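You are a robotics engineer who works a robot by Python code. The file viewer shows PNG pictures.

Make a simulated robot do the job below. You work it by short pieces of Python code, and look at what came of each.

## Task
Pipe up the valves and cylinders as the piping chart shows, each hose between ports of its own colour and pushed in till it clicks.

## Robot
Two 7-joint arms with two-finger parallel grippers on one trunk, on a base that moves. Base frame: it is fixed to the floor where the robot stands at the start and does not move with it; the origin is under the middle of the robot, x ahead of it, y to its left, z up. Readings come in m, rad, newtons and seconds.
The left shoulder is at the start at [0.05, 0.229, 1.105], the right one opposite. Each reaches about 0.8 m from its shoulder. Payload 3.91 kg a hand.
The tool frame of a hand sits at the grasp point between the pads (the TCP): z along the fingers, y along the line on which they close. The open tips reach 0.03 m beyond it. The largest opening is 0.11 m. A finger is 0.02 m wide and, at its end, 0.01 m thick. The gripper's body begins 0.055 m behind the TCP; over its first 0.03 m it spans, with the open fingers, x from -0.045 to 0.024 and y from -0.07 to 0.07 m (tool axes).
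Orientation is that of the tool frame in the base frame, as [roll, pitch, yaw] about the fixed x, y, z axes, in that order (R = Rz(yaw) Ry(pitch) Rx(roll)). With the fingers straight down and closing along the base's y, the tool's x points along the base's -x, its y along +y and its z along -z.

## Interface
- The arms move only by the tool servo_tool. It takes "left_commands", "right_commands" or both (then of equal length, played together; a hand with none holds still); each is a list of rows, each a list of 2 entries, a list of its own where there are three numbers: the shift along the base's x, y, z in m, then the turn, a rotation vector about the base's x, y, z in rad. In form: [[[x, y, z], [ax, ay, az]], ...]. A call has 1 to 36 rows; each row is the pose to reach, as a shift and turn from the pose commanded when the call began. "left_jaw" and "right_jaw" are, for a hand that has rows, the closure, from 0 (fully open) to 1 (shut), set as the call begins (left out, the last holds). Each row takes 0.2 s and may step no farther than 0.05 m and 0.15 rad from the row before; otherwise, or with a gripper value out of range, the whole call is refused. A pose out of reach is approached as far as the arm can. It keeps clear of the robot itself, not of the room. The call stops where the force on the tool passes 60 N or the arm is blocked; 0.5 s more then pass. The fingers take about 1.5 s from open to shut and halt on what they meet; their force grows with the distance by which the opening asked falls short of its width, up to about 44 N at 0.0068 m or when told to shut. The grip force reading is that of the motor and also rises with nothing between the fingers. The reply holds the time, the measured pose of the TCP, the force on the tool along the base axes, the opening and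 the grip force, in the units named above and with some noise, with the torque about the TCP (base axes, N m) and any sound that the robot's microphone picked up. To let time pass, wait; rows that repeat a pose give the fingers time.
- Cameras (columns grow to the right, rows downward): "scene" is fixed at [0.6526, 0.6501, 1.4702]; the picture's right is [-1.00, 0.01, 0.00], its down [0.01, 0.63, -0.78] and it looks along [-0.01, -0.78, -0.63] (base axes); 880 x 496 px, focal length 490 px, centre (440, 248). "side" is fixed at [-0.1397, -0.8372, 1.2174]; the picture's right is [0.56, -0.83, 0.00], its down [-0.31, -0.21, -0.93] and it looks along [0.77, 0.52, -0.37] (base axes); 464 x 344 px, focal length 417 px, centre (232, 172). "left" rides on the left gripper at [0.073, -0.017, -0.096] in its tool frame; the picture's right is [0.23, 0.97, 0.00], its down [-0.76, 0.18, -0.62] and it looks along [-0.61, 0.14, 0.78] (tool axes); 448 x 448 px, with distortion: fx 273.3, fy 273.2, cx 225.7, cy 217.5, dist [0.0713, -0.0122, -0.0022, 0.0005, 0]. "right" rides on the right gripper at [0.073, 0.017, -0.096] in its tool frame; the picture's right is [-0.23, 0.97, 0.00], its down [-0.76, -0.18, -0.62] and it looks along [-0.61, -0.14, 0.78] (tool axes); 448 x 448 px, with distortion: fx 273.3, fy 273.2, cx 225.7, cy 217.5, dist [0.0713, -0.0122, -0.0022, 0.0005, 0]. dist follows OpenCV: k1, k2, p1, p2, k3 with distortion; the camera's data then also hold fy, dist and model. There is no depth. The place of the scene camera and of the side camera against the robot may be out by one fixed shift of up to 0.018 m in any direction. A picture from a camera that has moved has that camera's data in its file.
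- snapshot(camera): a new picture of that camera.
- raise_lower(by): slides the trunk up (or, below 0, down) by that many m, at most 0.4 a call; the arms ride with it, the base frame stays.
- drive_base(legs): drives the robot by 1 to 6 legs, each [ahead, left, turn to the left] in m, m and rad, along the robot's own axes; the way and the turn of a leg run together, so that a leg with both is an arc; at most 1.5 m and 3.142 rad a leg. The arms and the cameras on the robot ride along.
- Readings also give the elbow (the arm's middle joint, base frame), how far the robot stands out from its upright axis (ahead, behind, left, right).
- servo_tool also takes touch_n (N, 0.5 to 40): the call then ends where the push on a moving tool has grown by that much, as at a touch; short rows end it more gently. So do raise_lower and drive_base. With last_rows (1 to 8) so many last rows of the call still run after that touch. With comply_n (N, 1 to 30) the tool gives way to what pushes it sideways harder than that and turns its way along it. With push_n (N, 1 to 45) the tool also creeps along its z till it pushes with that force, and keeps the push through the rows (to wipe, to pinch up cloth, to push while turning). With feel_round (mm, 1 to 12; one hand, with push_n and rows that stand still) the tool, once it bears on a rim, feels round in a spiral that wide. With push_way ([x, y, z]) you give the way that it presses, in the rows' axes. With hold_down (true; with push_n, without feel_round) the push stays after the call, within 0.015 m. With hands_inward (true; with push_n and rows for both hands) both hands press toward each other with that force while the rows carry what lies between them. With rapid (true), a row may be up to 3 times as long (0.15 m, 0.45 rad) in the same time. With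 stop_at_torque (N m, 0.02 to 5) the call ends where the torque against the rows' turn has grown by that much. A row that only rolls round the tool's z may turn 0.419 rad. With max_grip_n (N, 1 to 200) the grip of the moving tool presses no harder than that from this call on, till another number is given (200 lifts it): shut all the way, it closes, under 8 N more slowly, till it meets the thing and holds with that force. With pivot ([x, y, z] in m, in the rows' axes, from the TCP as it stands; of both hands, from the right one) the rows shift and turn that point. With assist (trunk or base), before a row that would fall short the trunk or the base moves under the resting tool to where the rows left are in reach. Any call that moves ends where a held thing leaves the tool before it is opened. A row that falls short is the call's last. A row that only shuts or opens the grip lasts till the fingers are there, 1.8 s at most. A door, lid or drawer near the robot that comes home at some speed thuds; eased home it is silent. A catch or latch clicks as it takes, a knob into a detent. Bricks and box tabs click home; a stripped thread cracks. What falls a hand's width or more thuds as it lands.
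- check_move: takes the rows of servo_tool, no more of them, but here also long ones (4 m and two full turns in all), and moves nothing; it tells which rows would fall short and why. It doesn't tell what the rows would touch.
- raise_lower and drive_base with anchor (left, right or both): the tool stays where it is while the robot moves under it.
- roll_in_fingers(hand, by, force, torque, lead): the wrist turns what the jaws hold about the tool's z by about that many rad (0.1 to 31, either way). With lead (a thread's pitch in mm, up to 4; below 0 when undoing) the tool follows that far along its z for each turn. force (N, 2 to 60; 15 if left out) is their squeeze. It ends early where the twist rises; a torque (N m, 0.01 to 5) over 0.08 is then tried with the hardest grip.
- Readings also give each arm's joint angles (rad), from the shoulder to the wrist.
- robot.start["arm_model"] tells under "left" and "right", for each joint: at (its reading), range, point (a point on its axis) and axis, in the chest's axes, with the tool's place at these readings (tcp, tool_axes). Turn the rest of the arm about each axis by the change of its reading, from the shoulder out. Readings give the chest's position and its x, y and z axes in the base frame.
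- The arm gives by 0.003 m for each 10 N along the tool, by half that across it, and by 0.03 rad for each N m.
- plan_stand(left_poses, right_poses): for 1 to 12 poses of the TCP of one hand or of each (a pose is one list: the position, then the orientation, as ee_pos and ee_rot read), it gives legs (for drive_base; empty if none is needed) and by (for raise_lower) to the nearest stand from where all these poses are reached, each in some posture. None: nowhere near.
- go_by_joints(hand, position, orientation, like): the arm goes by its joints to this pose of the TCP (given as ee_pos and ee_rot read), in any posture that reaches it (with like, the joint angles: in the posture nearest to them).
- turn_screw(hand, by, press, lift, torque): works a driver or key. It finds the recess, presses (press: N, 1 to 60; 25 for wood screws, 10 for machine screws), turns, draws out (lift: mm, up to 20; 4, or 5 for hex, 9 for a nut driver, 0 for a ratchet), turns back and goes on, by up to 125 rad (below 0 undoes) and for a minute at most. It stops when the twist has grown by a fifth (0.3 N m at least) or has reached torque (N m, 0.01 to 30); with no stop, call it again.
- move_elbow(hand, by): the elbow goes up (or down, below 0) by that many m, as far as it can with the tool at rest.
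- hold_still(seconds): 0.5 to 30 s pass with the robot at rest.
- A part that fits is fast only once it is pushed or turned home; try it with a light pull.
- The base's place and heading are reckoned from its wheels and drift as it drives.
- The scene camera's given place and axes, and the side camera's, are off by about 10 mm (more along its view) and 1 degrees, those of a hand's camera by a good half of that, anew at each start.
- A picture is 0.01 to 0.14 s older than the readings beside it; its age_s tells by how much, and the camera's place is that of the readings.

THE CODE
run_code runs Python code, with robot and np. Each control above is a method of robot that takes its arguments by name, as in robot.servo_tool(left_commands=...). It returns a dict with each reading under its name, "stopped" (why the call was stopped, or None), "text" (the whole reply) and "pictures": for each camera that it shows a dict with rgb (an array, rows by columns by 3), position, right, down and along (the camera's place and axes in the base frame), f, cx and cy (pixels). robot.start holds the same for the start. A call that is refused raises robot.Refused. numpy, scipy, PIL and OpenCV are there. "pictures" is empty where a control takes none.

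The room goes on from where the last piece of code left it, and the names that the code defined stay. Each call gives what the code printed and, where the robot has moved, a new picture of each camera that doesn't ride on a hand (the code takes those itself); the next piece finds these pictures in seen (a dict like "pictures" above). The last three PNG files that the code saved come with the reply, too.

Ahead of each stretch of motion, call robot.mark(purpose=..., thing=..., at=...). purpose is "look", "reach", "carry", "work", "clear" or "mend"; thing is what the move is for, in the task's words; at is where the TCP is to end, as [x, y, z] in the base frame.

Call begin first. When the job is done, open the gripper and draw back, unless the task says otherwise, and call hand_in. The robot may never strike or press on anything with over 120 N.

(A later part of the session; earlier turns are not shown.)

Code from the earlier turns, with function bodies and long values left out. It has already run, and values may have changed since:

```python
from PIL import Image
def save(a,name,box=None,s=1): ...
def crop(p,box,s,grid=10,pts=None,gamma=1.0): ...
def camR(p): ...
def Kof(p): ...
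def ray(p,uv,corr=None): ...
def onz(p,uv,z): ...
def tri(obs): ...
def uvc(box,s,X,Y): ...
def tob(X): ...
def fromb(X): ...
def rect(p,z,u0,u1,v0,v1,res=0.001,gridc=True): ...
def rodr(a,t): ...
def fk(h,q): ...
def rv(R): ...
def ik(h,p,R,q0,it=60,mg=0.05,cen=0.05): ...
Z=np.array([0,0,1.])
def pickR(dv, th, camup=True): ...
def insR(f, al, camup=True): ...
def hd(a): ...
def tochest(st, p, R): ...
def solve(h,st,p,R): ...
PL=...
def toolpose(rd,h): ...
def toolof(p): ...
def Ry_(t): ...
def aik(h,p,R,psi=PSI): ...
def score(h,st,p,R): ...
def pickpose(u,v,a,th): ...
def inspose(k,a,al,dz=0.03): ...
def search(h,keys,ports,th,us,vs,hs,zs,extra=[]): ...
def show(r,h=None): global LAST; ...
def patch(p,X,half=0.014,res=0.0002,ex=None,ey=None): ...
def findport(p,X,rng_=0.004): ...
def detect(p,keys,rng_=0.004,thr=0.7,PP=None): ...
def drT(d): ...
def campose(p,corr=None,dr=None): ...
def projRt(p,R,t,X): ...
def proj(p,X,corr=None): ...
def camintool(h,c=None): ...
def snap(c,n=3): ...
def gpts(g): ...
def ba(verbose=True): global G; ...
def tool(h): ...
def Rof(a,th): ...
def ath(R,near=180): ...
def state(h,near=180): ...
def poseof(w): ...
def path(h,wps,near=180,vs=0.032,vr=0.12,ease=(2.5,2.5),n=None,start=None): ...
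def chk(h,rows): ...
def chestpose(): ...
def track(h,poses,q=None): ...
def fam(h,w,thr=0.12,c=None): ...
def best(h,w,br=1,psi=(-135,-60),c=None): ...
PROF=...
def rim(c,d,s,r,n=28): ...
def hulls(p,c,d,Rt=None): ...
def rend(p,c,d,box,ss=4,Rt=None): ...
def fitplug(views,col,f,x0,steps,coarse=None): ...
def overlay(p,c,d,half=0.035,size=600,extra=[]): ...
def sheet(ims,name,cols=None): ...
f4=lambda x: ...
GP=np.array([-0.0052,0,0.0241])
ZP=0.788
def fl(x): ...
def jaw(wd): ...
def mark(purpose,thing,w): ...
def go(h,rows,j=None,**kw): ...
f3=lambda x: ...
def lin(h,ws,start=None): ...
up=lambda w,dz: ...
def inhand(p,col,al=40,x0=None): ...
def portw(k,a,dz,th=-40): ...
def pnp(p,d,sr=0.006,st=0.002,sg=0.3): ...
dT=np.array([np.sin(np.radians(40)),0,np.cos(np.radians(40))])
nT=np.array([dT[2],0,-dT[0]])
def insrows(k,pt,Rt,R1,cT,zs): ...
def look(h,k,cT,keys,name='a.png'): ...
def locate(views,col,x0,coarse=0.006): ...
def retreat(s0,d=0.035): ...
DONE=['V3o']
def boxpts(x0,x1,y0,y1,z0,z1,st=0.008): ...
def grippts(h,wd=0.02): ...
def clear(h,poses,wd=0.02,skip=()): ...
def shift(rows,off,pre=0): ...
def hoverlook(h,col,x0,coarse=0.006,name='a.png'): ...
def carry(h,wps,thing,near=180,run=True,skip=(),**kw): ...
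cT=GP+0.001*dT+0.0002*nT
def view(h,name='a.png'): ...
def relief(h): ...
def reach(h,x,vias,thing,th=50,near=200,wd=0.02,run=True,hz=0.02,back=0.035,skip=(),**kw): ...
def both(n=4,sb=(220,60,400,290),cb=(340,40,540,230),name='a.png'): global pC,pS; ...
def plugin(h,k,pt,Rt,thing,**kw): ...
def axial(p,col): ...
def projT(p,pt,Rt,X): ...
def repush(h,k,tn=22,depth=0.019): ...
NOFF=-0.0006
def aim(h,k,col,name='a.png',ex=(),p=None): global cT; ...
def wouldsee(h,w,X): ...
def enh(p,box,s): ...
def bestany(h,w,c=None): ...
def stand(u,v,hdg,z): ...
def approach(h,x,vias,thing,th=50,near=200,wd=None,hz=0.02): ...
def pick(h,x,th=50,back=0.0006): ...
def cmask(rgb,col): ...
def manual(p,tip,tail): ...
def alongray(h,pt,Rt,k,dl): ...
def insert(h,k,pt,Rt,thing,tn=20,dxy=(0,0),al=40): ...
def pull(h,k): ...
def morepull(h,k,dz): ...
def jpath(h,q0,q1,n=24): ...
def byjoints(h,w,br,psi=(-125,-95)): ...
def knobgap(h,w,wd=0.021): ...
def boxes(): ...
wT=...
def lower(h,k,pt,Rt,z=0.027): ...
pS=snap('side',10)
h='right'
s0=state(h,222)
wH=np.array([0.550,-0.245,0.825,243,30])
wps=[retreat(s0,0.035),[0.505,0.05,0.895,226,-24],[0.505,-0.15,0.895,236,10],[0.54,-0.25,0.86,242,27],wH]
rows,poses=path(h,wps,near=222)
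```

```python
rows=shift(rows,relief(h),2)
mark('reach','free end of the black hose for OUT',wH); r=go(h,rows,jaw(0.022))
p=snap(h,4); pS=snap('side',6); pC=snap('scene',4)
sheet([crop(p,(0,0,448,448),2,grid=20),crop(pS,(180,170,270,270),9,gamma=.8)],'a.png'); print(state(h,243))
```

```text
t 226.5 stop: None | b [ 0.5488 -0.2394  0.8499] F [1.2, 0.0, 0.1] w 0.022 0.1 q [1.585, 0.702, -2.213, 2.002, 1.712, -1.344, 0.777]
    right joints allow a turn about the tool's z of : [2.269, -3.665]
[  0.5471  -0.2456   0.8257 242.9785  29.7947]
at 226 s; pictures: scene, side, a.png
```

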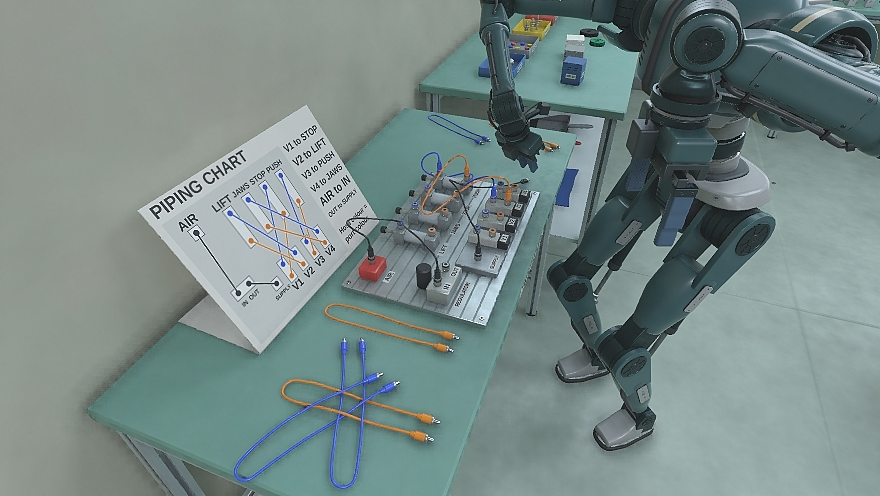

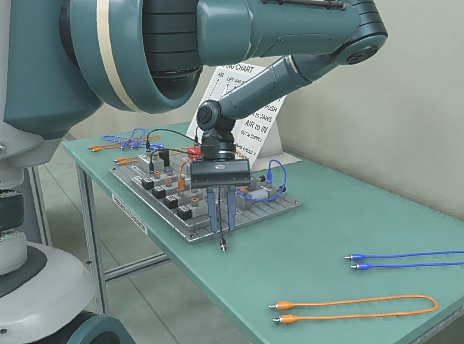

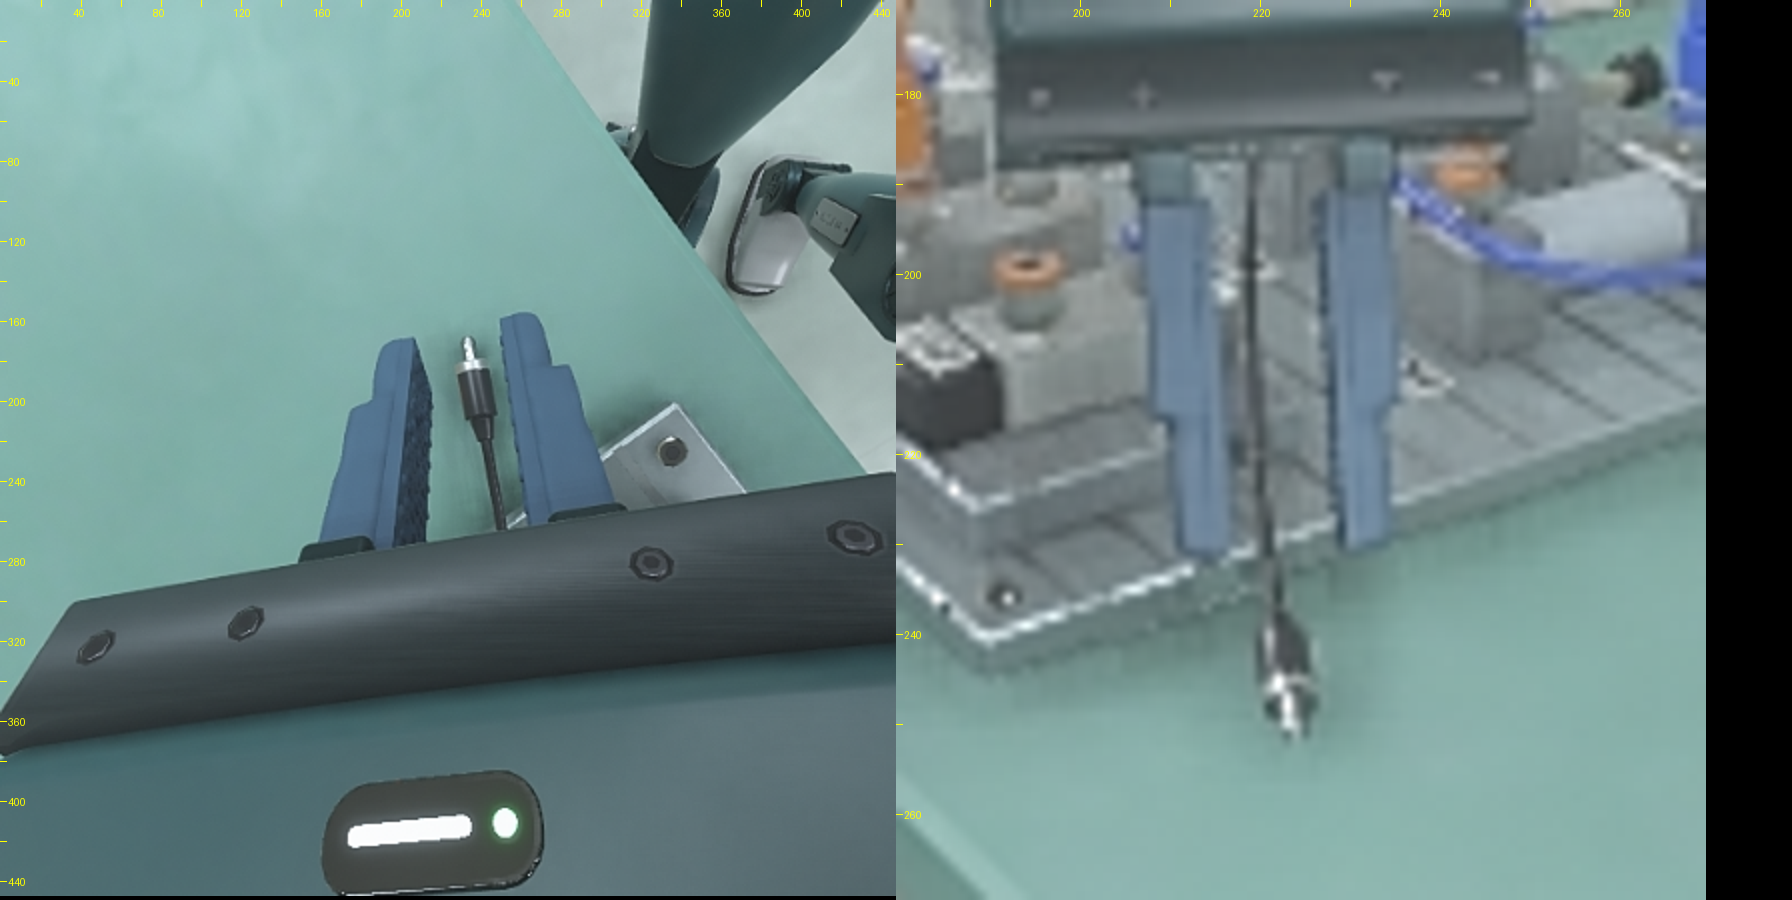

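```python
pS=snap('side',12); pC=snap('scene',12)
sheet([crop(p,(205,160,265,230),12,grid=5,gamma=.7),crop(pS,(212,226,236,256),28,grid=2,gamma=.7),crop(pC,(505,168,537,196),26,grid=2,gamma=.7)],'a.png')
```

```text
at 226 s; pictures: none, as the robot has not moved
```

View /workdir/runs/start0/a.png

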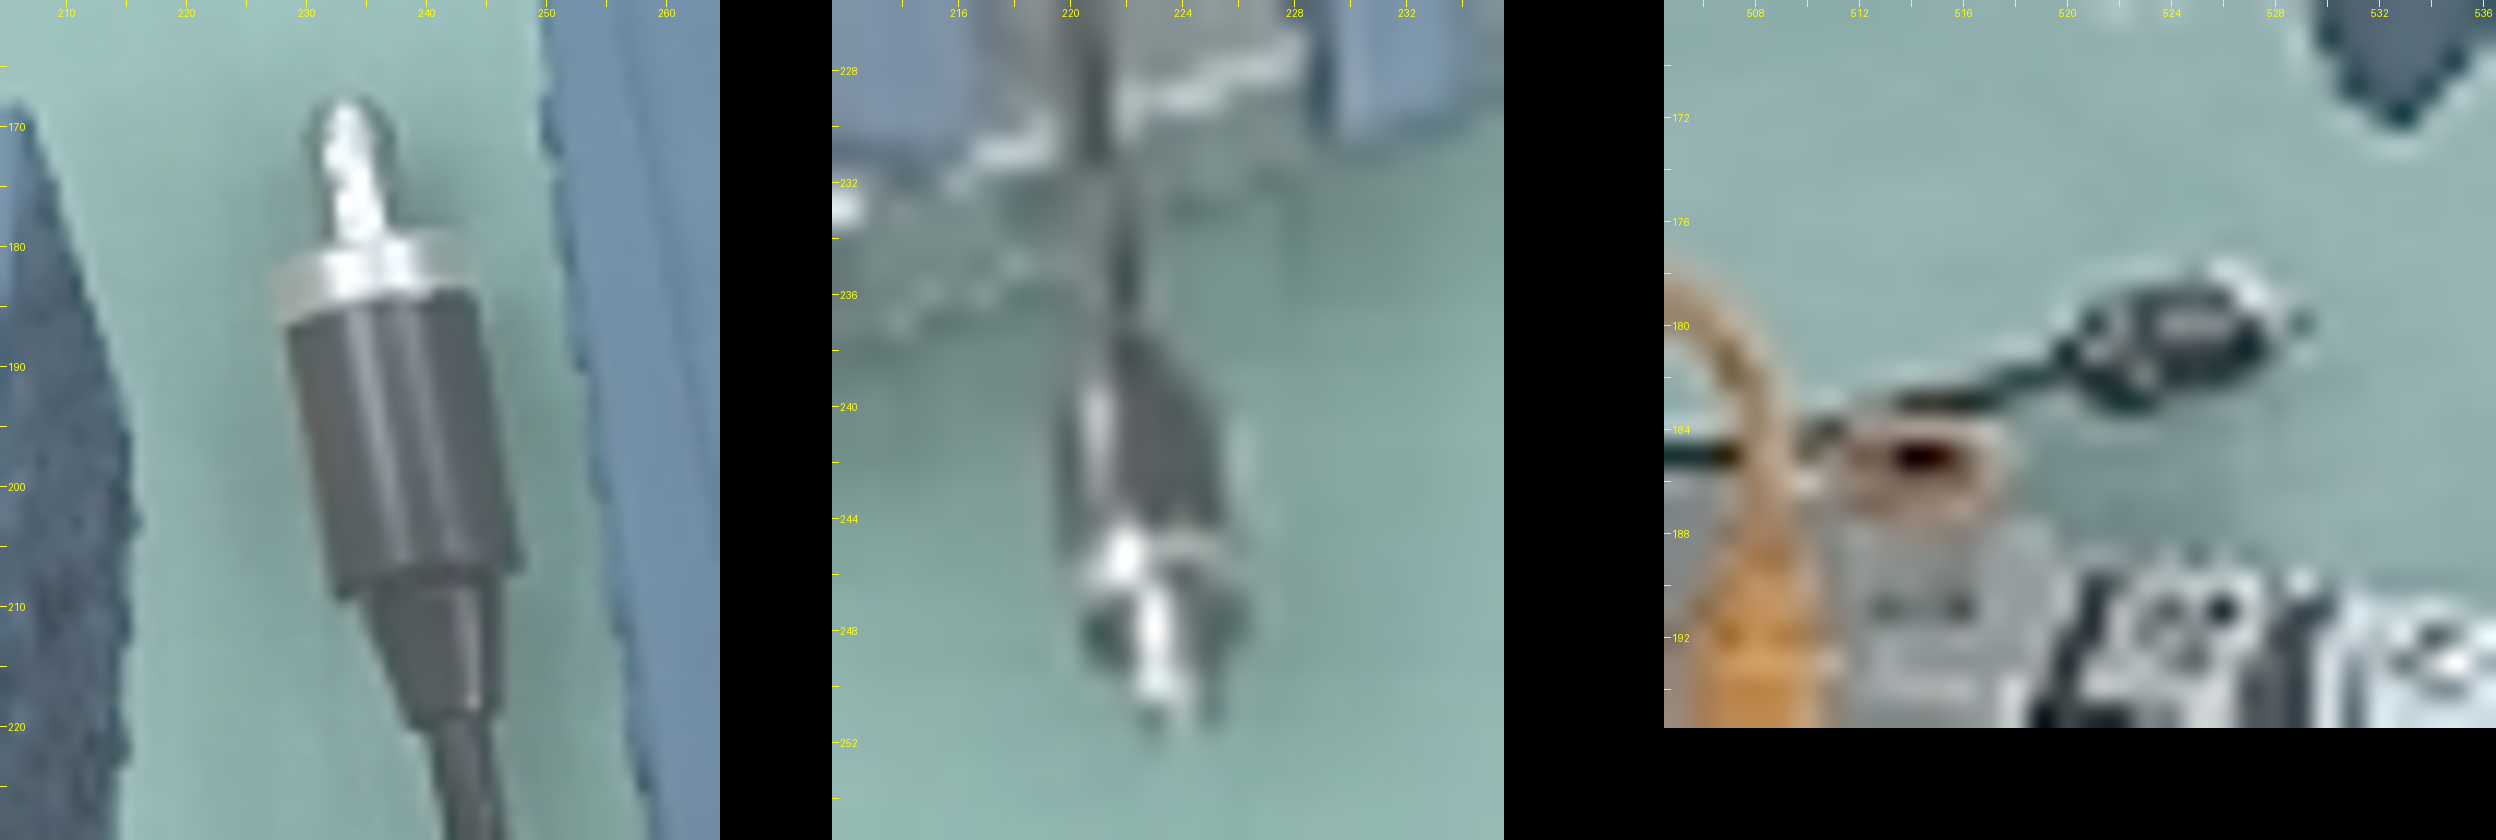

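```python
print(PROF)
from scipy.optimize import least_squares
obs=[(0.021,(233.2,167.3)),(0.008,(236.0,185.3)),(-0.008,(240.2,208.3)),(-0.016,(242.6,219.6))]
def plug3(x,b):
    d=hd(x[2])*np.cos(np.radians(b))-Z*np.sin(np.radians(b))
    sb,cb=np.sin(np.radians(b)),np.cos(np.radians(b))
    z=0.782+max(0.011*sb+0.006*cb,0.0185*sb+0.0025)
    return fromb([x[0],x[1],z]),d
ims=[];ims2=[]
for b in (0,8,16,24):
    f=lambda x:np.concatenate([proj(p,plug3(x,b)[0]+s*plug3(x,b)[1])[0]-uv for s,uv in obs])
    s=least_squares(f,[0.55,-0.24,243],x_scale=[1e-3,1e-3,1]); c,d=plug3(s.x,b); print(b,s.x,tob(c),np.round(s.fun,2))
    ims.append(overlay(pS,c,d,half=0.03,size=480,extra=[c-d*k for k in (.03,)])); ims2.append(overlay(pC,c,d,half=0.04,size=480,extra=[c-d*k for k in (.03,.04)]))
W=Image.new('RGB',(1920,960))
for i in range(4): W.paste(ims[i],(480*i,0)); W.paste(ims2[i],(480*i,480))
W.save('b.png')
# hose points: triangulate hand-camera hose line with side and scene hose lines
```

```text
[(-0.008, 0.008, 0.006, 0.006, 1), (-0.016, -0.008, 0.0028, 0.0045, 1), (-0.021, -0.016, 0.002, 0.002, 1), (0.008, 0.011, 0.0054, 0.0054, 0), (0.011, 0.021, 0.0022, 0.0022, 0)]
0 [  0.552   -0.2392 241.9955] [ 0.552  -0.2392  0.788 ] [-0.22 -0.19  0.33  0.53  0.16 -0.02 -0.26 -0.32]
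8 [  0.5517  -0.2393 242.6459] [ 0.5517 -0.2393  0.7895] [-0.22 -0.19  0.28  0.3   0.15 -0.05 -0.21 -0.05]
16 [  0.5515  -0.2395 243.2989] [ 0.5515 -0.2395  0.7908] [-0.11  0.37  0.28  0.26  0.1  -0.35 -0.26 -0.28]
24 [  0.5513  -0.2397 243.9401] [ 0.5513 -0.2397  0.792 ] [ 0.14  1.48  0.34  0.43 -0.01 -0.9  -0.42 -1.  ]
at 226 s; pictures: b.png
```

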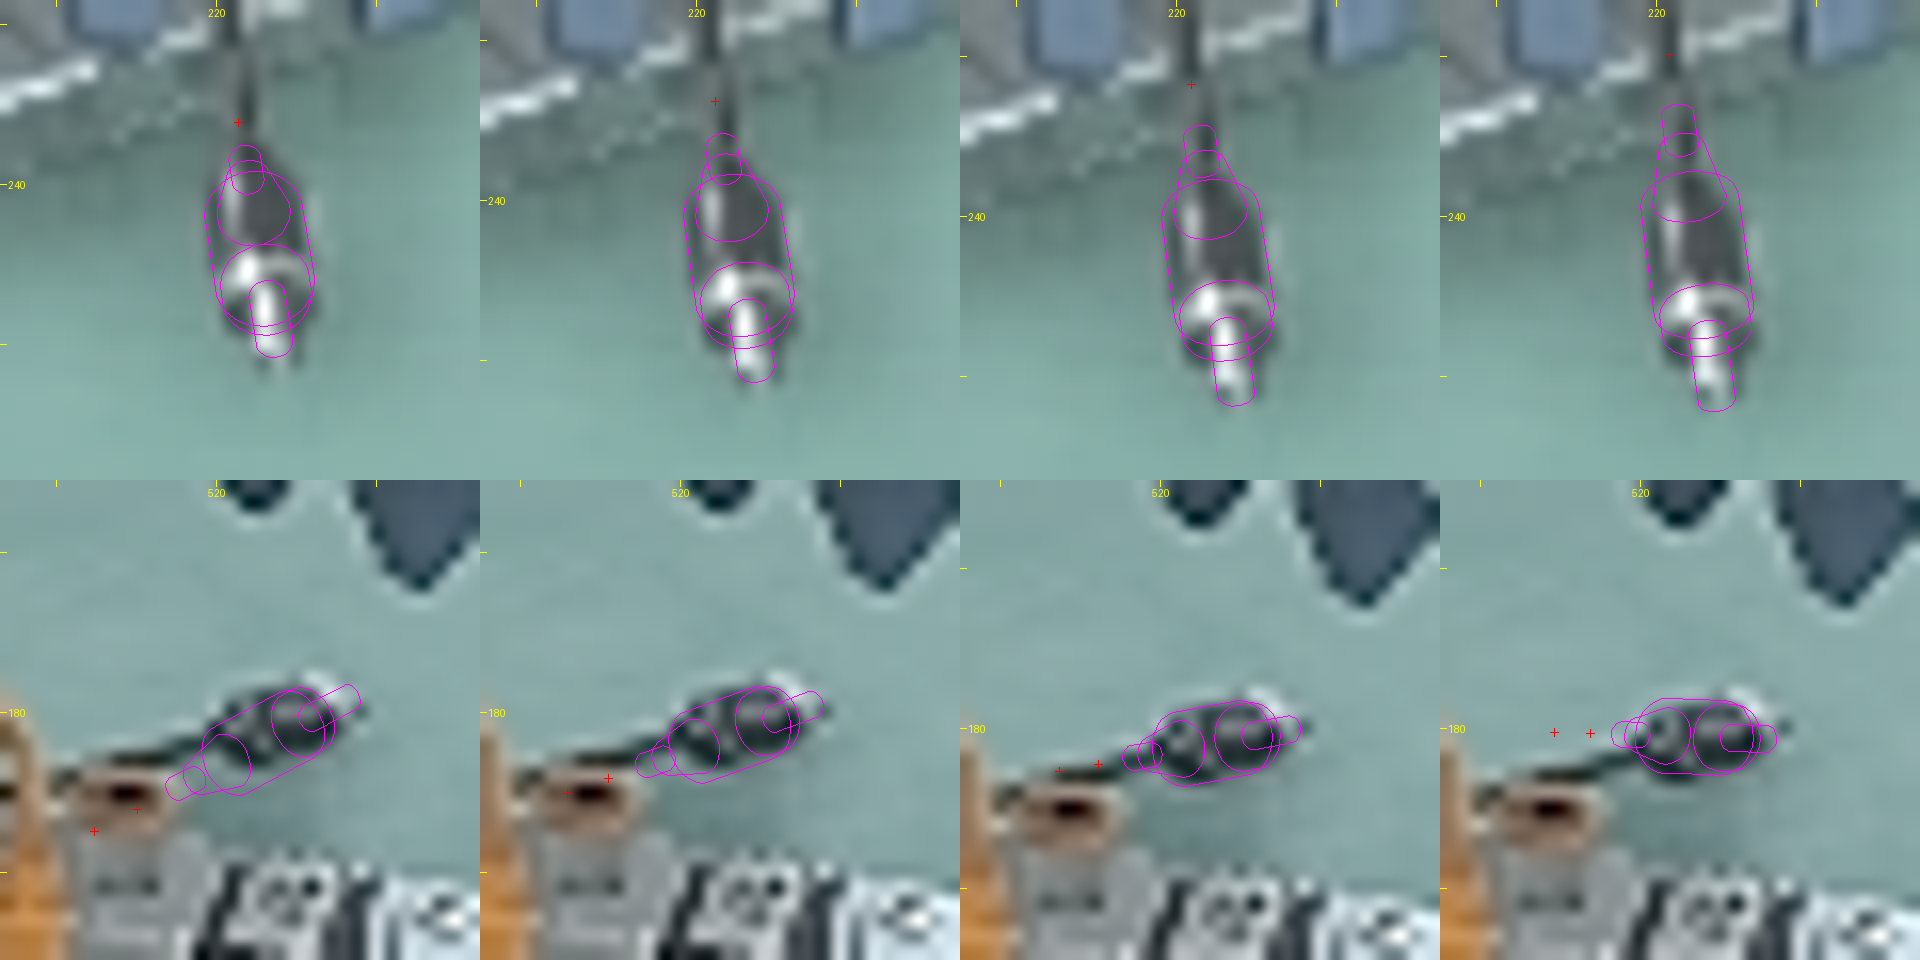

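```python
b=13
f=lambda x:np.concatenate([proj(p,plug3(x,b)[0]+s*plug3(x,b)[1])[0]-uv for s,uv in obs])
x=least_squares(f,[0.55,-0.24,243],x_scale=[1e-3,1e-3,1]).x; print(x)
for th in (32,34,37): print(th,clear(h,[poseof([x[0],x[1],0.7875,x[2],th])],0.022))
```

```text
[  0.5516  -0.2394 243.0546]
32 {'body': (2.9, 'V4', 0), 'cam': (119.8, 'V4o', 0), 'wrist': (39.1, 'V4o', 0), 'fing': (17.5, 'board', 0)}
34 {'body': (0.0, 'V4', 0), 'cam': (116.4, 'V4o', 0), 'wrist': (35.7, 'V4o', 0), 'fing': (16.9, 'board', 0)}
37 {'body': (-1.9, 'V4', 0), 'cam': (111.2, 'V4o', 0), 'wrist': (30.1, 'V4b', 0), 'fing': (16.0, 'board', 0)}
at 226 s; pictures: none, as the robot has not moved
```

```python
def setalpha(a):
    global dT,nT,AL
    AL=a; s,c=np.sin(np.radians(a)),np.cos(np.radians(a)); dT=np.array([s,0,c]); nT=np.array([c,0,-s])
def pick2(h,x,th,b,back=0.0006):
    w=np.array([x[0]-back*np.cos(np.radians(x[2])),x[1]-back*np.sin(np.radians(x[2])),ZP,x[2],th]); z0=state(h,x[2])[2]-ZP
    zs=[z for z in (.034,.029,.024,.019,.014,.009) if z<z0-.003]+[.005,.002,.0008,-.0002,-.0012,-.0022,-.0032,-.0042,-.0052]
    r=go(h,lin(h,[up(w,z) for z in zs]),touch_n=2.5); s=state(h,x[2]); print('at',s)
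    if not r['stopped'] or abs(s[2]-ZP)>0.003: print('UNEXPECTED'); return False
    sb,cb=np.sin(np.radians(b)),np.cos(np.radians(b)); t=np.radians(th)
    rise=0.0003+(0.0095*sb+0.006*cb-0.006)+(0.00523-0.0044*np.sin(t)-0.0029*np.cos(t)); print('rise',rise)
    r=go(h,[[[0,0,float(rise)],[0,0,0]]]*3,1.0)
    return 0.009<r[h+'_width']<0.0125
print(clear(h,[poseof([x[0],x[1],0.7875,x[2],29])],0.022))
mark('reach','free end of the black hose for OUT',[x[0],x[1],0.79,x[2],29])
print(pick2(h,x,29,13)); setalpha(90-29-13); p=view(h)
```

```text
{'body': (7.4, 'V4', 0), 'cam': (124.7, 'V4', 0), 'wrist': (44.2, 'V4o', 0), 'fing': (18.5, 'board', 0)}
t 229.9 stop: stopped in row 14 (right hand): the force on the tool changed by as much as was asked; the commanded pose now lies on the row's line, as far along as the tool got | b [ 0.5564 -0.2322  0.8111] F [-0.2, 0.8, 0.1] w 0.022 0.0 q [1.456, 0.679, -2.168, 1.895, 1.634, -1.326, 0.747]
    right joints allow a turn about the tool's z of : [2.269, -3.665]
    stopped in row 14 (right hand) : the force on the tool changed by as much as was asked; the commanded pose now lies on the row's line, as far along as the tool got
at [  0.553   -0.2398   0.7871 242.9653  29.119 ]
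rise 0.0028436959251899986
t 230.5 stop: None | b [ 0.5548 -0.2332  0.8141] F [-0.2, 0.4, -0.4] w 0.0103 44.6 q [1.461, 0.682, -2.166, 1.906, 1.635, -1.332, 0.752]
    left_mean force : [-0.27, 0.04, -0.25]
    right_mean force : [-0.01, -0.42, 0.21]
    right joints allow a turn about the tool's z of : [2.269, -3.665]
True
at 231 s; pictures: scene, side, a.png
```

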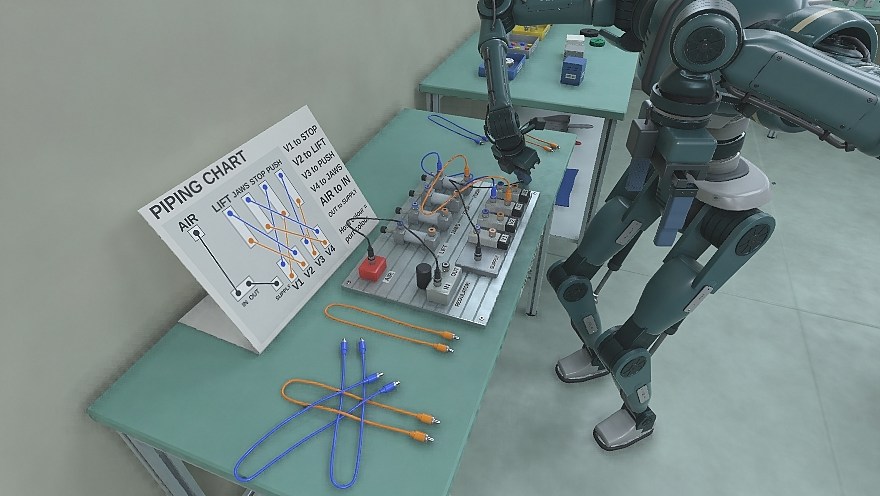

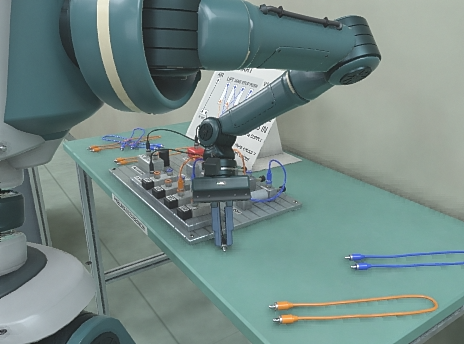

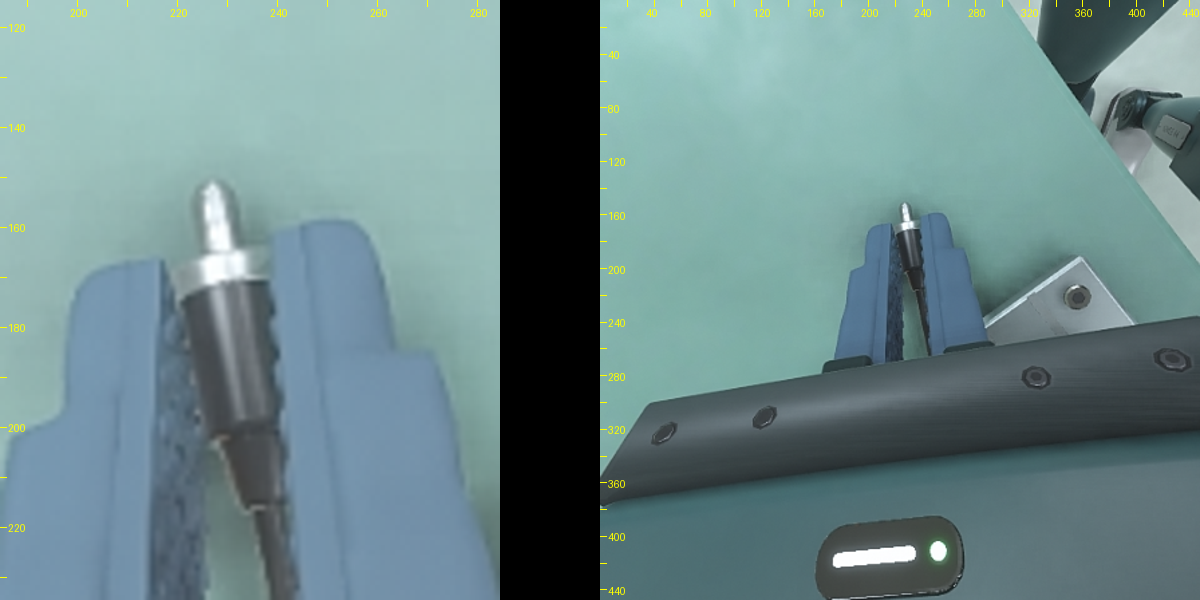

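```python
for a in (180,190,200,210,220):
    w=portw('OUT',a,0.009,-AL); print(a,round(best(h,w,0)[0],2),np.round(best(h,w,0)[1],2),round(best(h,w,1)[0],2),clear(h,[poseof(w)],0.022,skip=('OUT',)))
wT=portw('OUT',200,0.036,-AL)
wps=[[0.551,-0.235,0.85,242,24],[0.525,-0.12,0.99,228,-5],[0.535,0.09,1.0,210,-36],[0.595,0.185,0.945,201,-47],up(wT,0.016)]
carry(h,wps,'black hose to OUT',near=220,run=False)
rows,poses=path(h,wps,near=220); print([ (round(t[0],4),round(t[1],2)) for t in track(h,poses)])
```

```text
Traceback (most recent call last):
  File "code100", line 2, in <module>
    w=portw('OUT',a,0.009,-AL); print(a,round(best(h,w,0)[0],2),np.round(best(h,w,0)[1],2),round(best(h,w,1)[0],2),clear(h,[poseof(w)],0.022,skip=('OUT',)))
                                                                ~~~~~~~~^^^^^^^^^^^^^^^^^^
TypeError: unsupported operand type(s) for *: 'NoneType' and 'float'
at 231 s; pictures: none, as the robot has not moved
```

```python
for a in (180,190,200,210,220,230,240):
    w=portw('OUT',a,0.009,-AL); m0,q0=best(h,w,0); m1,q1=best(h,w,1)
    print(a,round(m0,2),None if q0 is None else np.round(q0,2),round(m1,2),clear(h,[poseof(w)],0.022,skip=('OUT',)))
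```

```text
180 -9 None -9 {'body': (42.7, 'SUPPLYplug', 0), 'cam': (57.4, 'table', 0), 'wrist': (98.9, 'SUPPLYplug', 0), 'fing': (7.6, 'reg', 0)}
190 0.01 [ 1.09 -0.39 -1.56  0.68  0.28 -1.45  1.76] 0.01 {'body': (34.9, 'SUPPLYplug', 0), 'cam': (57.4, 'table', 0), 'wrist': (88.9, 'SUPPLYplug', 0), 'fing': (7.6, 'reg', 0)}
200 0.15 [ 1.07 -0.25 -1.56  0.92  0.25 -1.42  1.67] 0.14 {'body': (30.4, 'SUPPLYplug', 0), 'cam': (57.4, 'table', 0), 'wrist': (79.2, 'SUPPLYplug', 0), 'fing': (7.6, 'reg', 0)}
210 0.27 [ 1.08 -0.13 -1.59  1.09  0.26 -1.34  1.59] 0.23 {'body': (29.7, 'SUPPLYplug', 0), 'cam': (56.4, 'board', 0), 'wrist': (71.1, 'SUPPLYplug', 0), 'fing': (7.6, 'reg', 0)}
220 0.37 [ 1.08 -0.03 -1.57  1.21  0.25 -1.23  1.47] 0.29 {'body': (29.7, 'SUPPLYplug', 0), 'cam': (36.0, 'V1', 0), 'wrist': (63.6, 'V1o', 0), 'fing': (7.6, 'reg', 0)}
230 0.46 [ 1.07  0.05 -1.56  1.3   0.27 -1.1   1.33] 0.32 {'body': (29.7, 'SUPPLYplug', 0), 'cam': (13.9, 'V1', 0), 'wrist': (61.4, 'V1o', 0), 'fing': (7.6, 'reg', 0)}
240 0.53 [ 1.08  0.13 -1.57  1.34  0.34 -0.95  1.19] 0.28 {'body': (29.8, 'SUPPLYplug', 0), 'cam': (8.4, 'V1', 0), 'wrist': (61.4, 'V1b', 0), 'fing': (7.6, 'reg', 0)}
at 231 s; pictures: none, as the robot has not moved
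```

```python
wT=portw('OUT',214,0.036,-AL)
wps=[[0.551,-0.235,0.85,242,24],[0.535,-0.12,0.99,232,-5],[0.56,0.09,1.01,220,-36],[0.603,0.19,0.95,214,-47],up(wT,0.016)]
if carry(h,wps,'black hose to OUT',near=220): p,pt,Rt,d=aim(h,'OUT','k')
```

```text
23 every row is in reach {'body': (66.7, 'V4o', 0), 'cam': (72.2, 'V1', 20), 'wrist': (104.1, 'PUSHoplug', 0), 'fing': (31.1, 'INplug', 20)}
t 235.6 stop: None | b [0.5882 0.1754 0.9057] F [-0.2, 0.4, 0.7] w 0.0103 44.0 q [1.566, -0.176, -2.11, 1.246, 0.819, -1.155, 1.888]
    right joints allow a turn about the tool's z of : [2.094, -5.061]
['LIFTo', 'OUT'] rms 0.02 rot [-1.1916  0.5793 -2.4541] shift [-2.1689 -1.5974  0.8509] sd [0.8341 0.442  0.456 ] 
axial 0.6 plug-port mm [ 0.9851 -2.2919 51.9106] [213.8 -47.8]
at 236 s; pictures: scene, side, a.png
```

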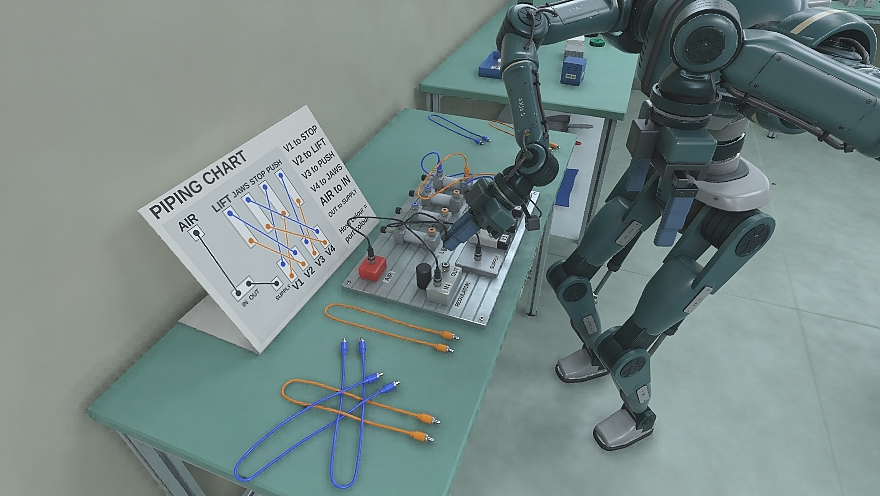

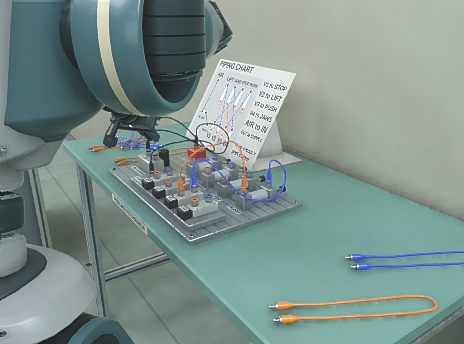

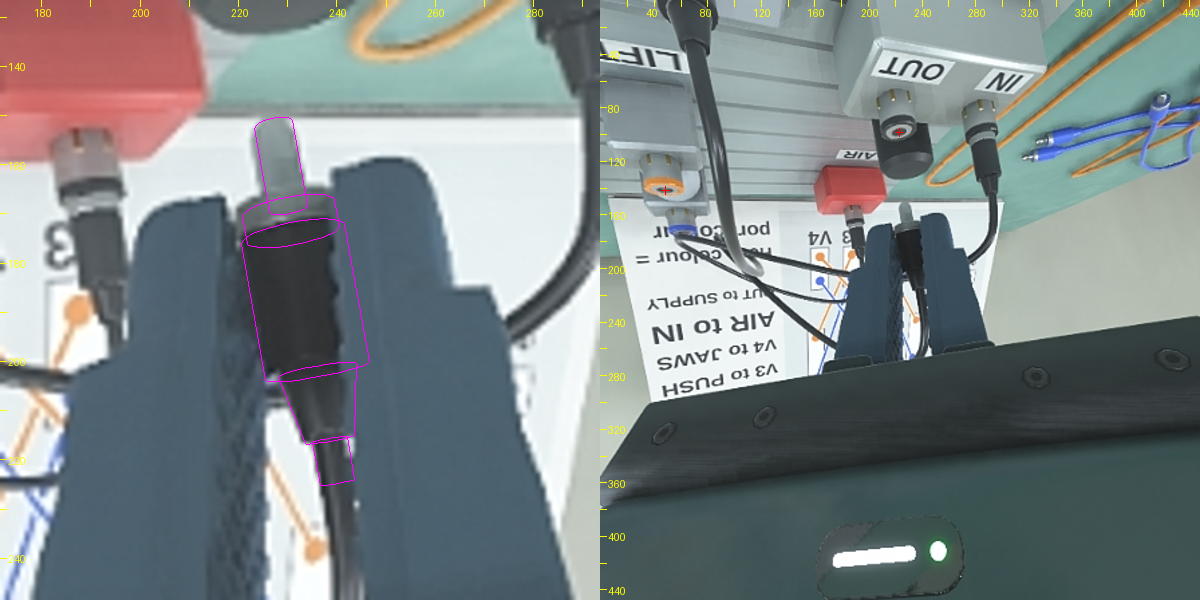

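```python
ok=plugin(h,'OUT',pt,Rt,'black hose into OUT',al=AL); p=view(h); print(ok,DONE)
```

```text
t 239.4 stop: stopped in row 16 (right hand): the force on the tool changed by as much as was asked; the commanded pose now lies on the row's line, as far along as the tool got | b [0.5863 0.1779 0.8636] F [-2.4, -3.9, 3.7] w 0.0103 44.1 q [1.389, -0.185, -2.054, 1.131, 0.646, -1.166, 1.866]
    right joints allow a turn about the tool's z of : [1.92, -5.061]
    heard : snap
    stopped in row 16 (right hand) : the force on the tool changed by as much as was asked; the commanded pose now lies on the row's line, as far along as the tool got
height over port about 11.7 F [-0.8026 -4.5084  3.7   ]
t 240.3 stop: None | b [0.5867 0.1776 0.8649] F [0.3, -3.3, -7.7] w 0.0103 43.9 q [1.393, -0.176, -2.044, 1.14, 0.66, -1.159, 1.852]
    left_mean force : [-0.14, 0.24, -0.26]
    right_mean force : [0.34, -2.53, -6.46]
    right joints allow a turn about the tool's z of : [1.92, -5.061]
HOLDS [0.34, -2.53, -6.46] rose 1.3
True ['V3o', 'PUSHo', 'PUSHb', 'V3b', 'AIR', 'IN', 'SUPPLY', 'OUT']
at 240 s; pictures: scene, side, a.png
```

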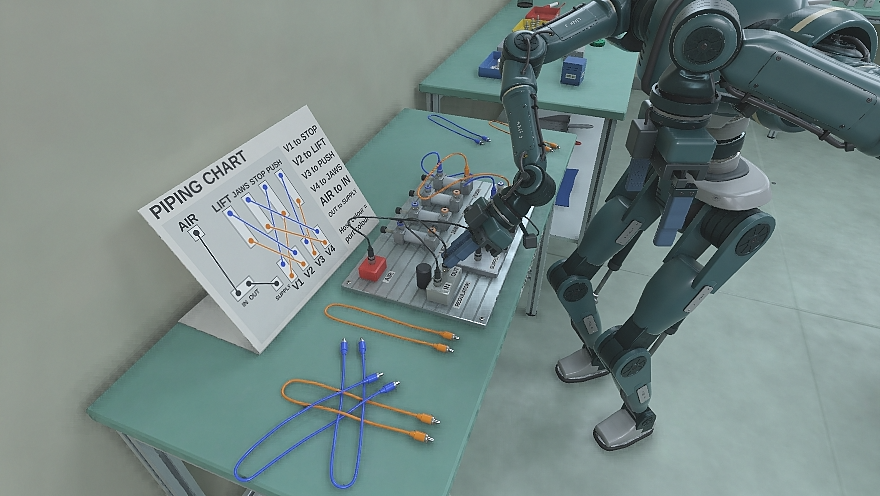

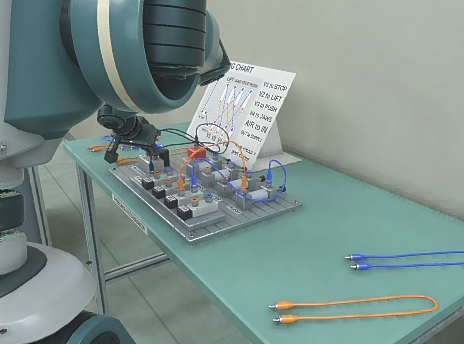

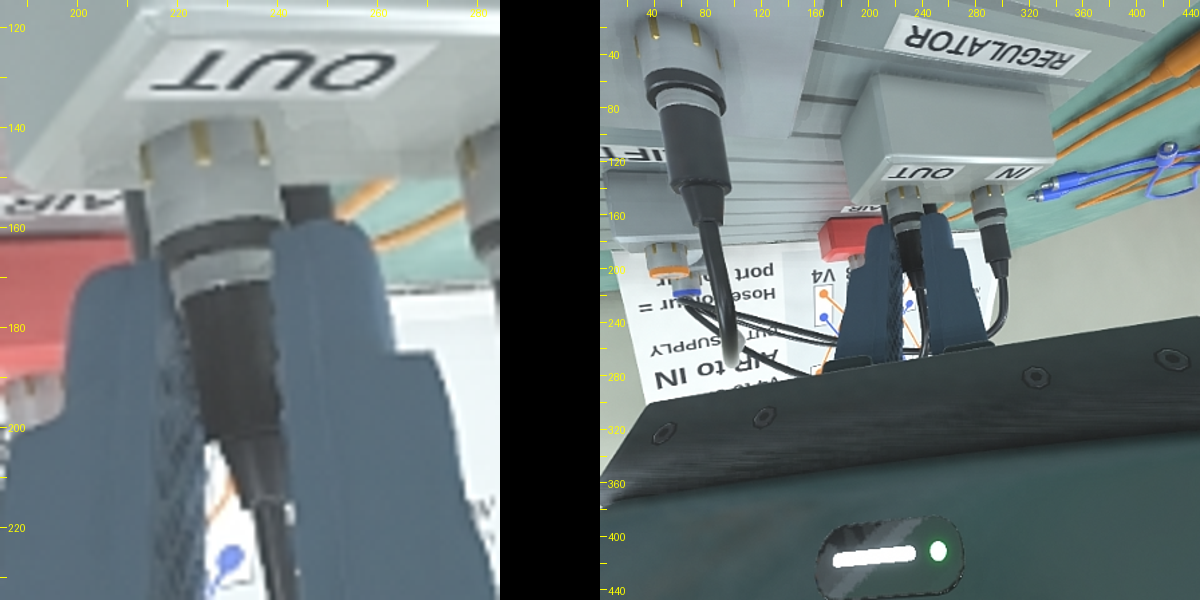

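```python
setalpha(40)
def marg(h,name,w,skip=()):
    m0,q0=best(h,w,0); m1,q1=best(h,w,1); cl=clear(h,[poseof(w)],0.02,skip)
    print(name,np.round(w[3:]),'br0',round(m0,2),None if q0 is None else np.round(q0,2),'br1',round(m1,2),None if q1 is None else np.round(q1[4:],2),min(cl.values())[:2], cl['body'][:2],cl['cam'][:2])
for k in ('B4a','B4b','O4a','O4b'): marg(h,k,np.r_[PL[k][:2],ZP,PL[k][2],50])
for k,As in (('V4b',(150,165,180,200)),('V4o',(150,165,180,200,220)),('JAWSb',(150,165,180,200,220)),('JAWSo',(150,165,180,200,220))):
    for a in As: marg(h,k,portw(k,a,0.011),(k,))
both(sb=(110,90,310,250),cb=(335,130,535,310))
```

```text
B4a [152.  50.] br0 0.41 [ 0.98  1.18 -1.71  0.89  2.43 -1.6   0.58] br1 0.42 [-0.67  1.58 -2.57] (26.4, 'table') (26.4, 'table') (132.6, 'table')
B4b [152.  50.] br0 0.43 [ 0.94  1.25 -1.71  0.95  2.43 -1.58  0.55] br1 0.42 [-0.75  1.59 -2.58] (26.4, 'table') (26.4, 'table') (132.6, 'table')
O4a [149.  50.] br0 0.32 [-0.83  0.88  0.42  1.79  1.74 -1.65  1.  ] br1 0.32 [-1.4   1.65 -2.14] (26.4, 'table') (26.4, 'table') (132.6, 'table')
O4b [150.  50.] br0 0.26 [-0.87  0.78  0.51  1.79  1.67 -1.75  0.93] br1 0.26 [-1.47  1.75 -2.21] (26.4, 'table') (26.4, 'table') (132.6, 'table')
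V4b [150. -40.] br0 0.08 [ 1.35  0.3  -1.95  1.92  1.04 -1.92  2.91] br1 0.35 [-1.88  1.66 -0.12] (7.6, 'V4o') (25.3, 'V3oplug') (59.4, 'V2')
V4b [165. -40.] br0 0.19 [ 1.45  0.3  -2.09  2.05  0.95 -1.81  2.82] br1 0.33 [-2.09  1.68 -0.24] (10.2, 'V4') (30.0, 'V3oplug') (74.4, 'V3')
V4b [180. -40.] br0 0.3 [ 1.51  0.33 -2.21  2.17  0.8  -1.71  2.7 ] br1 0.32 [-2.32  1.68 -0.41] (10.2, 'V4') (40.1, 'V3oplug') (83.2, 'V4')
V4b [200. -40.] br0 0.21 [ 1.57  0.42 -2.33  2.31  0.53 -1.57  2.5 ] br1 0.21 [-2.61  1.57 -0.64] (9.9, 'V4o') (54.3, 'V3oplug') (83.0, 'V4')
V4o [150. -40.] br0 0.01 [ 1.28  0.25 -1.91  1.95  1.04 -2.    2.98] br1 0.34 [-1.82  1.66 -0.02] (10.2, 'V4') (40.9, 'V3oplug') (84.0, 'V2')
V4o [165. -40.] br0 0.11 [ 1.39  0.24 -2.05  2.07  0.96 -1.89  2.89] br1 0.31 [-2.    1.66 -0.12] (10.2, 'V4') (51.0, 'V3oplug') (84.1, 'table')
V4o [180. -40.] br0 0.2 [ 1.48  0.23 -2.19  2.19  0.85 -1.78  2.8 ] br1 0.29 [-2.23  1.69 -0.27] (10.2, 'V4') (62.1, 'V3oplug') (84.1, 'table')
V4o [200. -40.] br0 0.18 [ 1.59  0.25 -2.38  2.33  0.61 -1.62  2.67] br1 0.18 [-2.53  1.62 -0.47] (10.2, 'V4') (72.3, 'V4') (84.1, 'table')
V4o [220. -40.] br0 0.09 [ 1.6   0.42 -2.47  2.42  0.28 -1.47  2.37] br1 0.02 [-2.85  1.45 -0.7 ] (10.2, 'V4') (73.4, 'V4') (84.1, 'table')
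JAWSb [150. -40.] br0 0.41 [ 1.37  0.02 -1.9   0.92  1.03 -1.59  2.23] br1 0.41 [-2.11  1.59 -0.91] (10.2, 'JAWS') (52.8, 'JAWSo') (38.9, 'SUPPLYplug')
JAWSb [165. -40.] br0 0.52 [ 1.44  0.12 -1.99  1.18  0.99 -1.47  2.18] br1 0.52 [-2.15  1.47 -0.96] (10.2, 'JAWS') (52.8, 'JAWSo') (22.1, 'V1b')
JAWSb [180. -40.] br0 0.6 [ 1.41  0.26 -1.93  1.38  0.8  -1.41  2.03] br1 0.56 [-2.28  1.37 -1.07] (10.2, 'JAWS') (52.8, 'JAWSo') (22.1, 'V1b')
JAWSb [200. -40.] br0 0.74 [ 1.32  0.44 -1.8   1.56  0.6  -1.27  1.74] br1 0.46 [-2.39  1.13 -1.22] (10.2, 'JAWS') (52.8, 'JAWSo') (22.1, 'V2b')
JAWSb [220. -40.] br0 0.87 [ 1.23  0.6  -1.68  1.65  0.54 -1.05  1.36] br1 0.36 [-2.5   0.86 -1.45] (4.9, 'V3bplug') (53.4, 'JAWSo') (4.9, 'V3bplug')
JAWSo [150. -40.] br0 0.36 [ 1.46 -0.04 -2.05  1.13  1.2  -1.63  2.47] br1 0.36 [-1.94  1.63 -0.68] (10.3, 'JAWS') (50.9, 'V2b') (16.4, 'SUPPLYplug')
JAWSo [165. -40.] br0 0.45 [ 1.48  0.05 -2.06  1.35  1.06 -1.55  2.38] br1 0.45 [-2.08  1.55 -0.76] (10.3, 'JAWS') (46.9, 'V3bplug') (32.6, 'V1o')
JAWSo [180. -40.] br0 0.52 [ 1.48  0.16 -2.04  1.53  0.89 -1.49  2.25] br1 0.52 [-2.25  1.49 -0.89] (10.3, 'JAWS') (31.2, 'V3bplug') (33.2, 'V1')
JAWSo [200. -40.] br0 0.62 [ 1.4   0.35 -1.95  1.71  0.63 -1.38  1.97] br1 0.44 [-2.42  1.3  -1.06] (10.3, 'JAWS') (37.5, 'V3bplug') (31.4, 'V3oplug')
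JAWSo [220. -40.] br0 0.69 [ 1.32  0.53 -1.85  1.82  0.49 -1.18  1.63] br1 0.31 [-2.55  1.01 -1.21] (0.1, 'V3oplug') (45.1, 'V3bplug') (0.1, 'V3oplug')
at 240 s; pictures: none, as the robot has not moved
```

View /workdir/runs/start0/a.png

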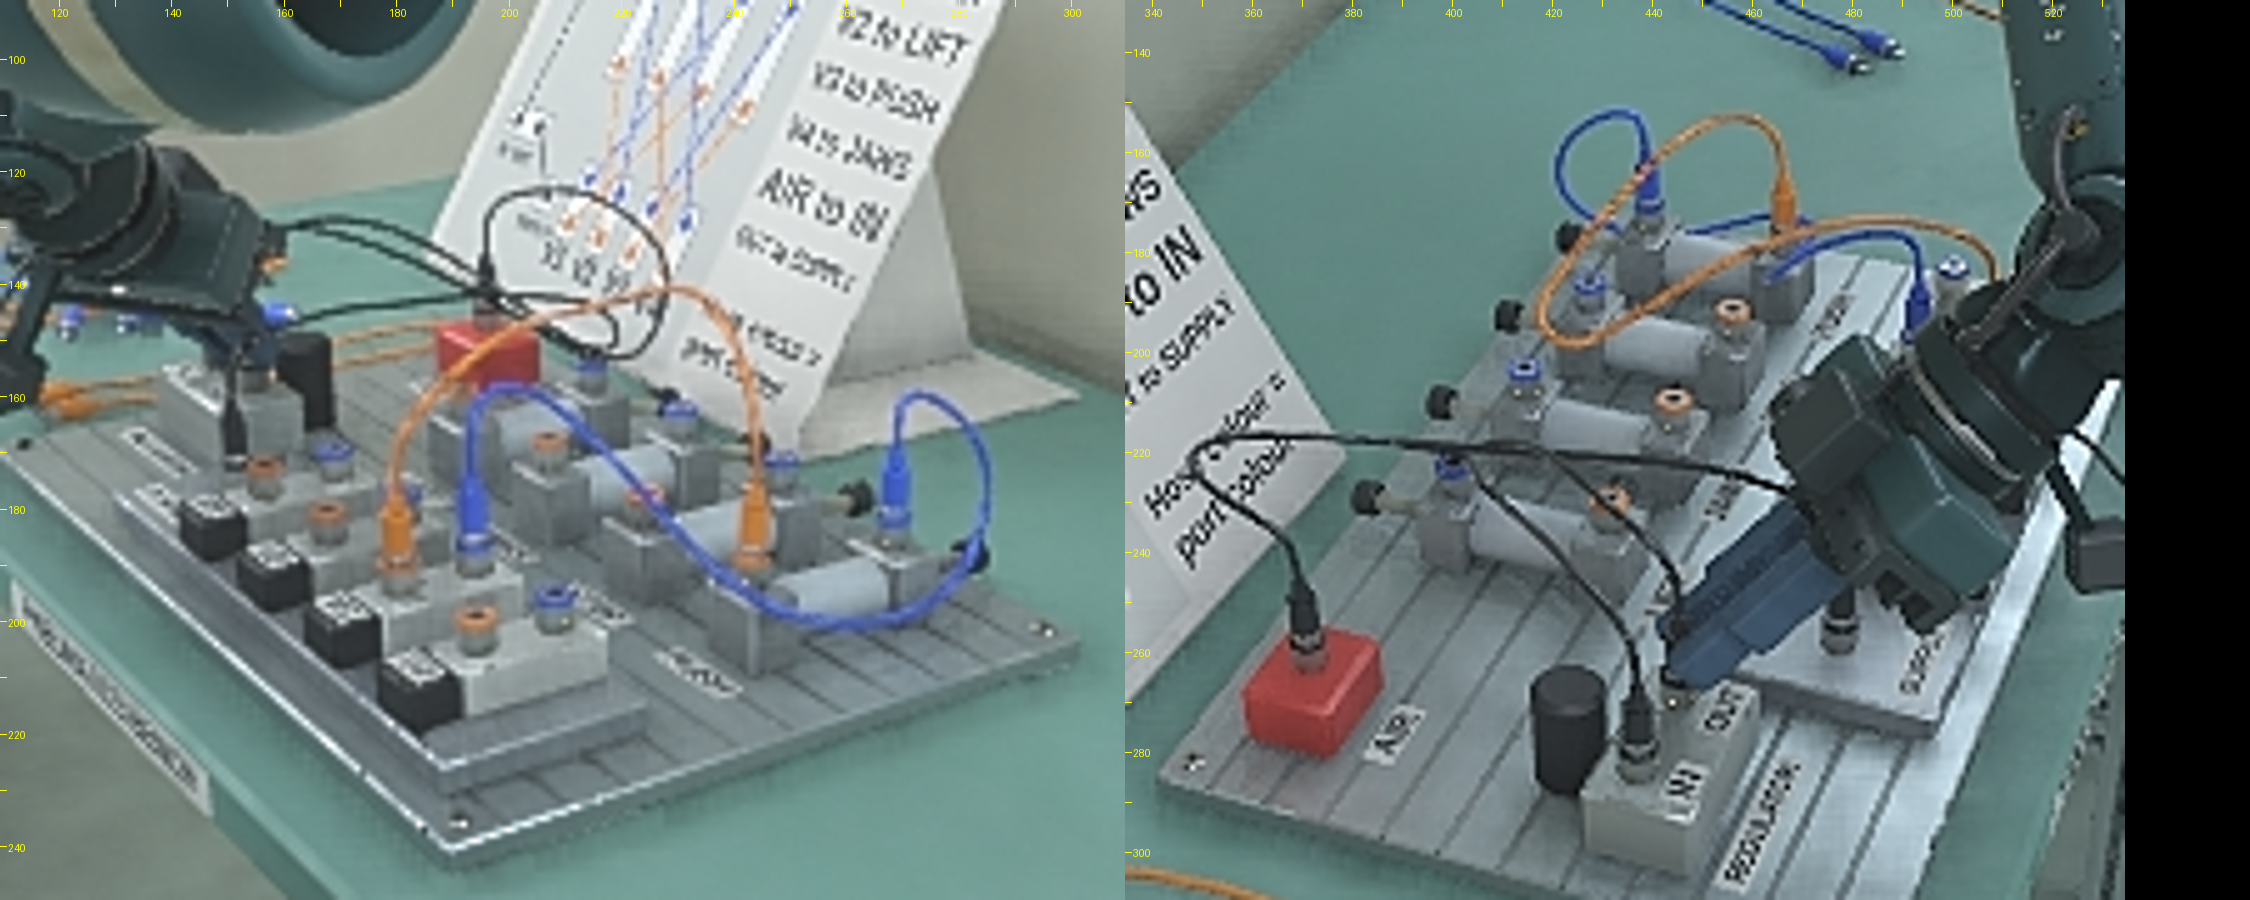

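```python
x=np.array(PL['B4a'],float)
vias=[[0.525,0.11,0.965,207,-36],[0.52,-0.14,0.99,188,-5],[0.66,-0.35,0.93,162,32]]
if reach(h,x,vias,'blue hose for V4 to JAWS',near=200): p,x=hoverlook(h,'b',x)
```

```text
32 every row is in reach 
path {'body': (46.4, 'table', 27), 'cam': (95.9, 'V1', 0), 'wrist': (84.3, 'table', 27), 'fing': (39.3, 'SUPPLYplug', 0)} 
pick {'body': (26.4, 'table', 0), 'cam': (132.6, 'table', 0), 'wrist': (64.3, 'table', 0), 'fing': (190.6, 'board', 0)}
t 247.1 stop: None | b [ 0.7424 -0.4196  0.8305] F [0.3, -0.6, -0.4] w 0.0206 0.1 q [1.026, 1.25, -1.7, 1.007, 2.409, -1.59, 0.644]
    right joints allow a turn about the tool's z of : [2.443, -3.665]
plug [  0.7303  -0.4111 152.1811] 0.98
hand [  0.7273  -0.4094   0.8101 152.0784  49.5654]
at 247 s; pictures: scene, side, a.png
```

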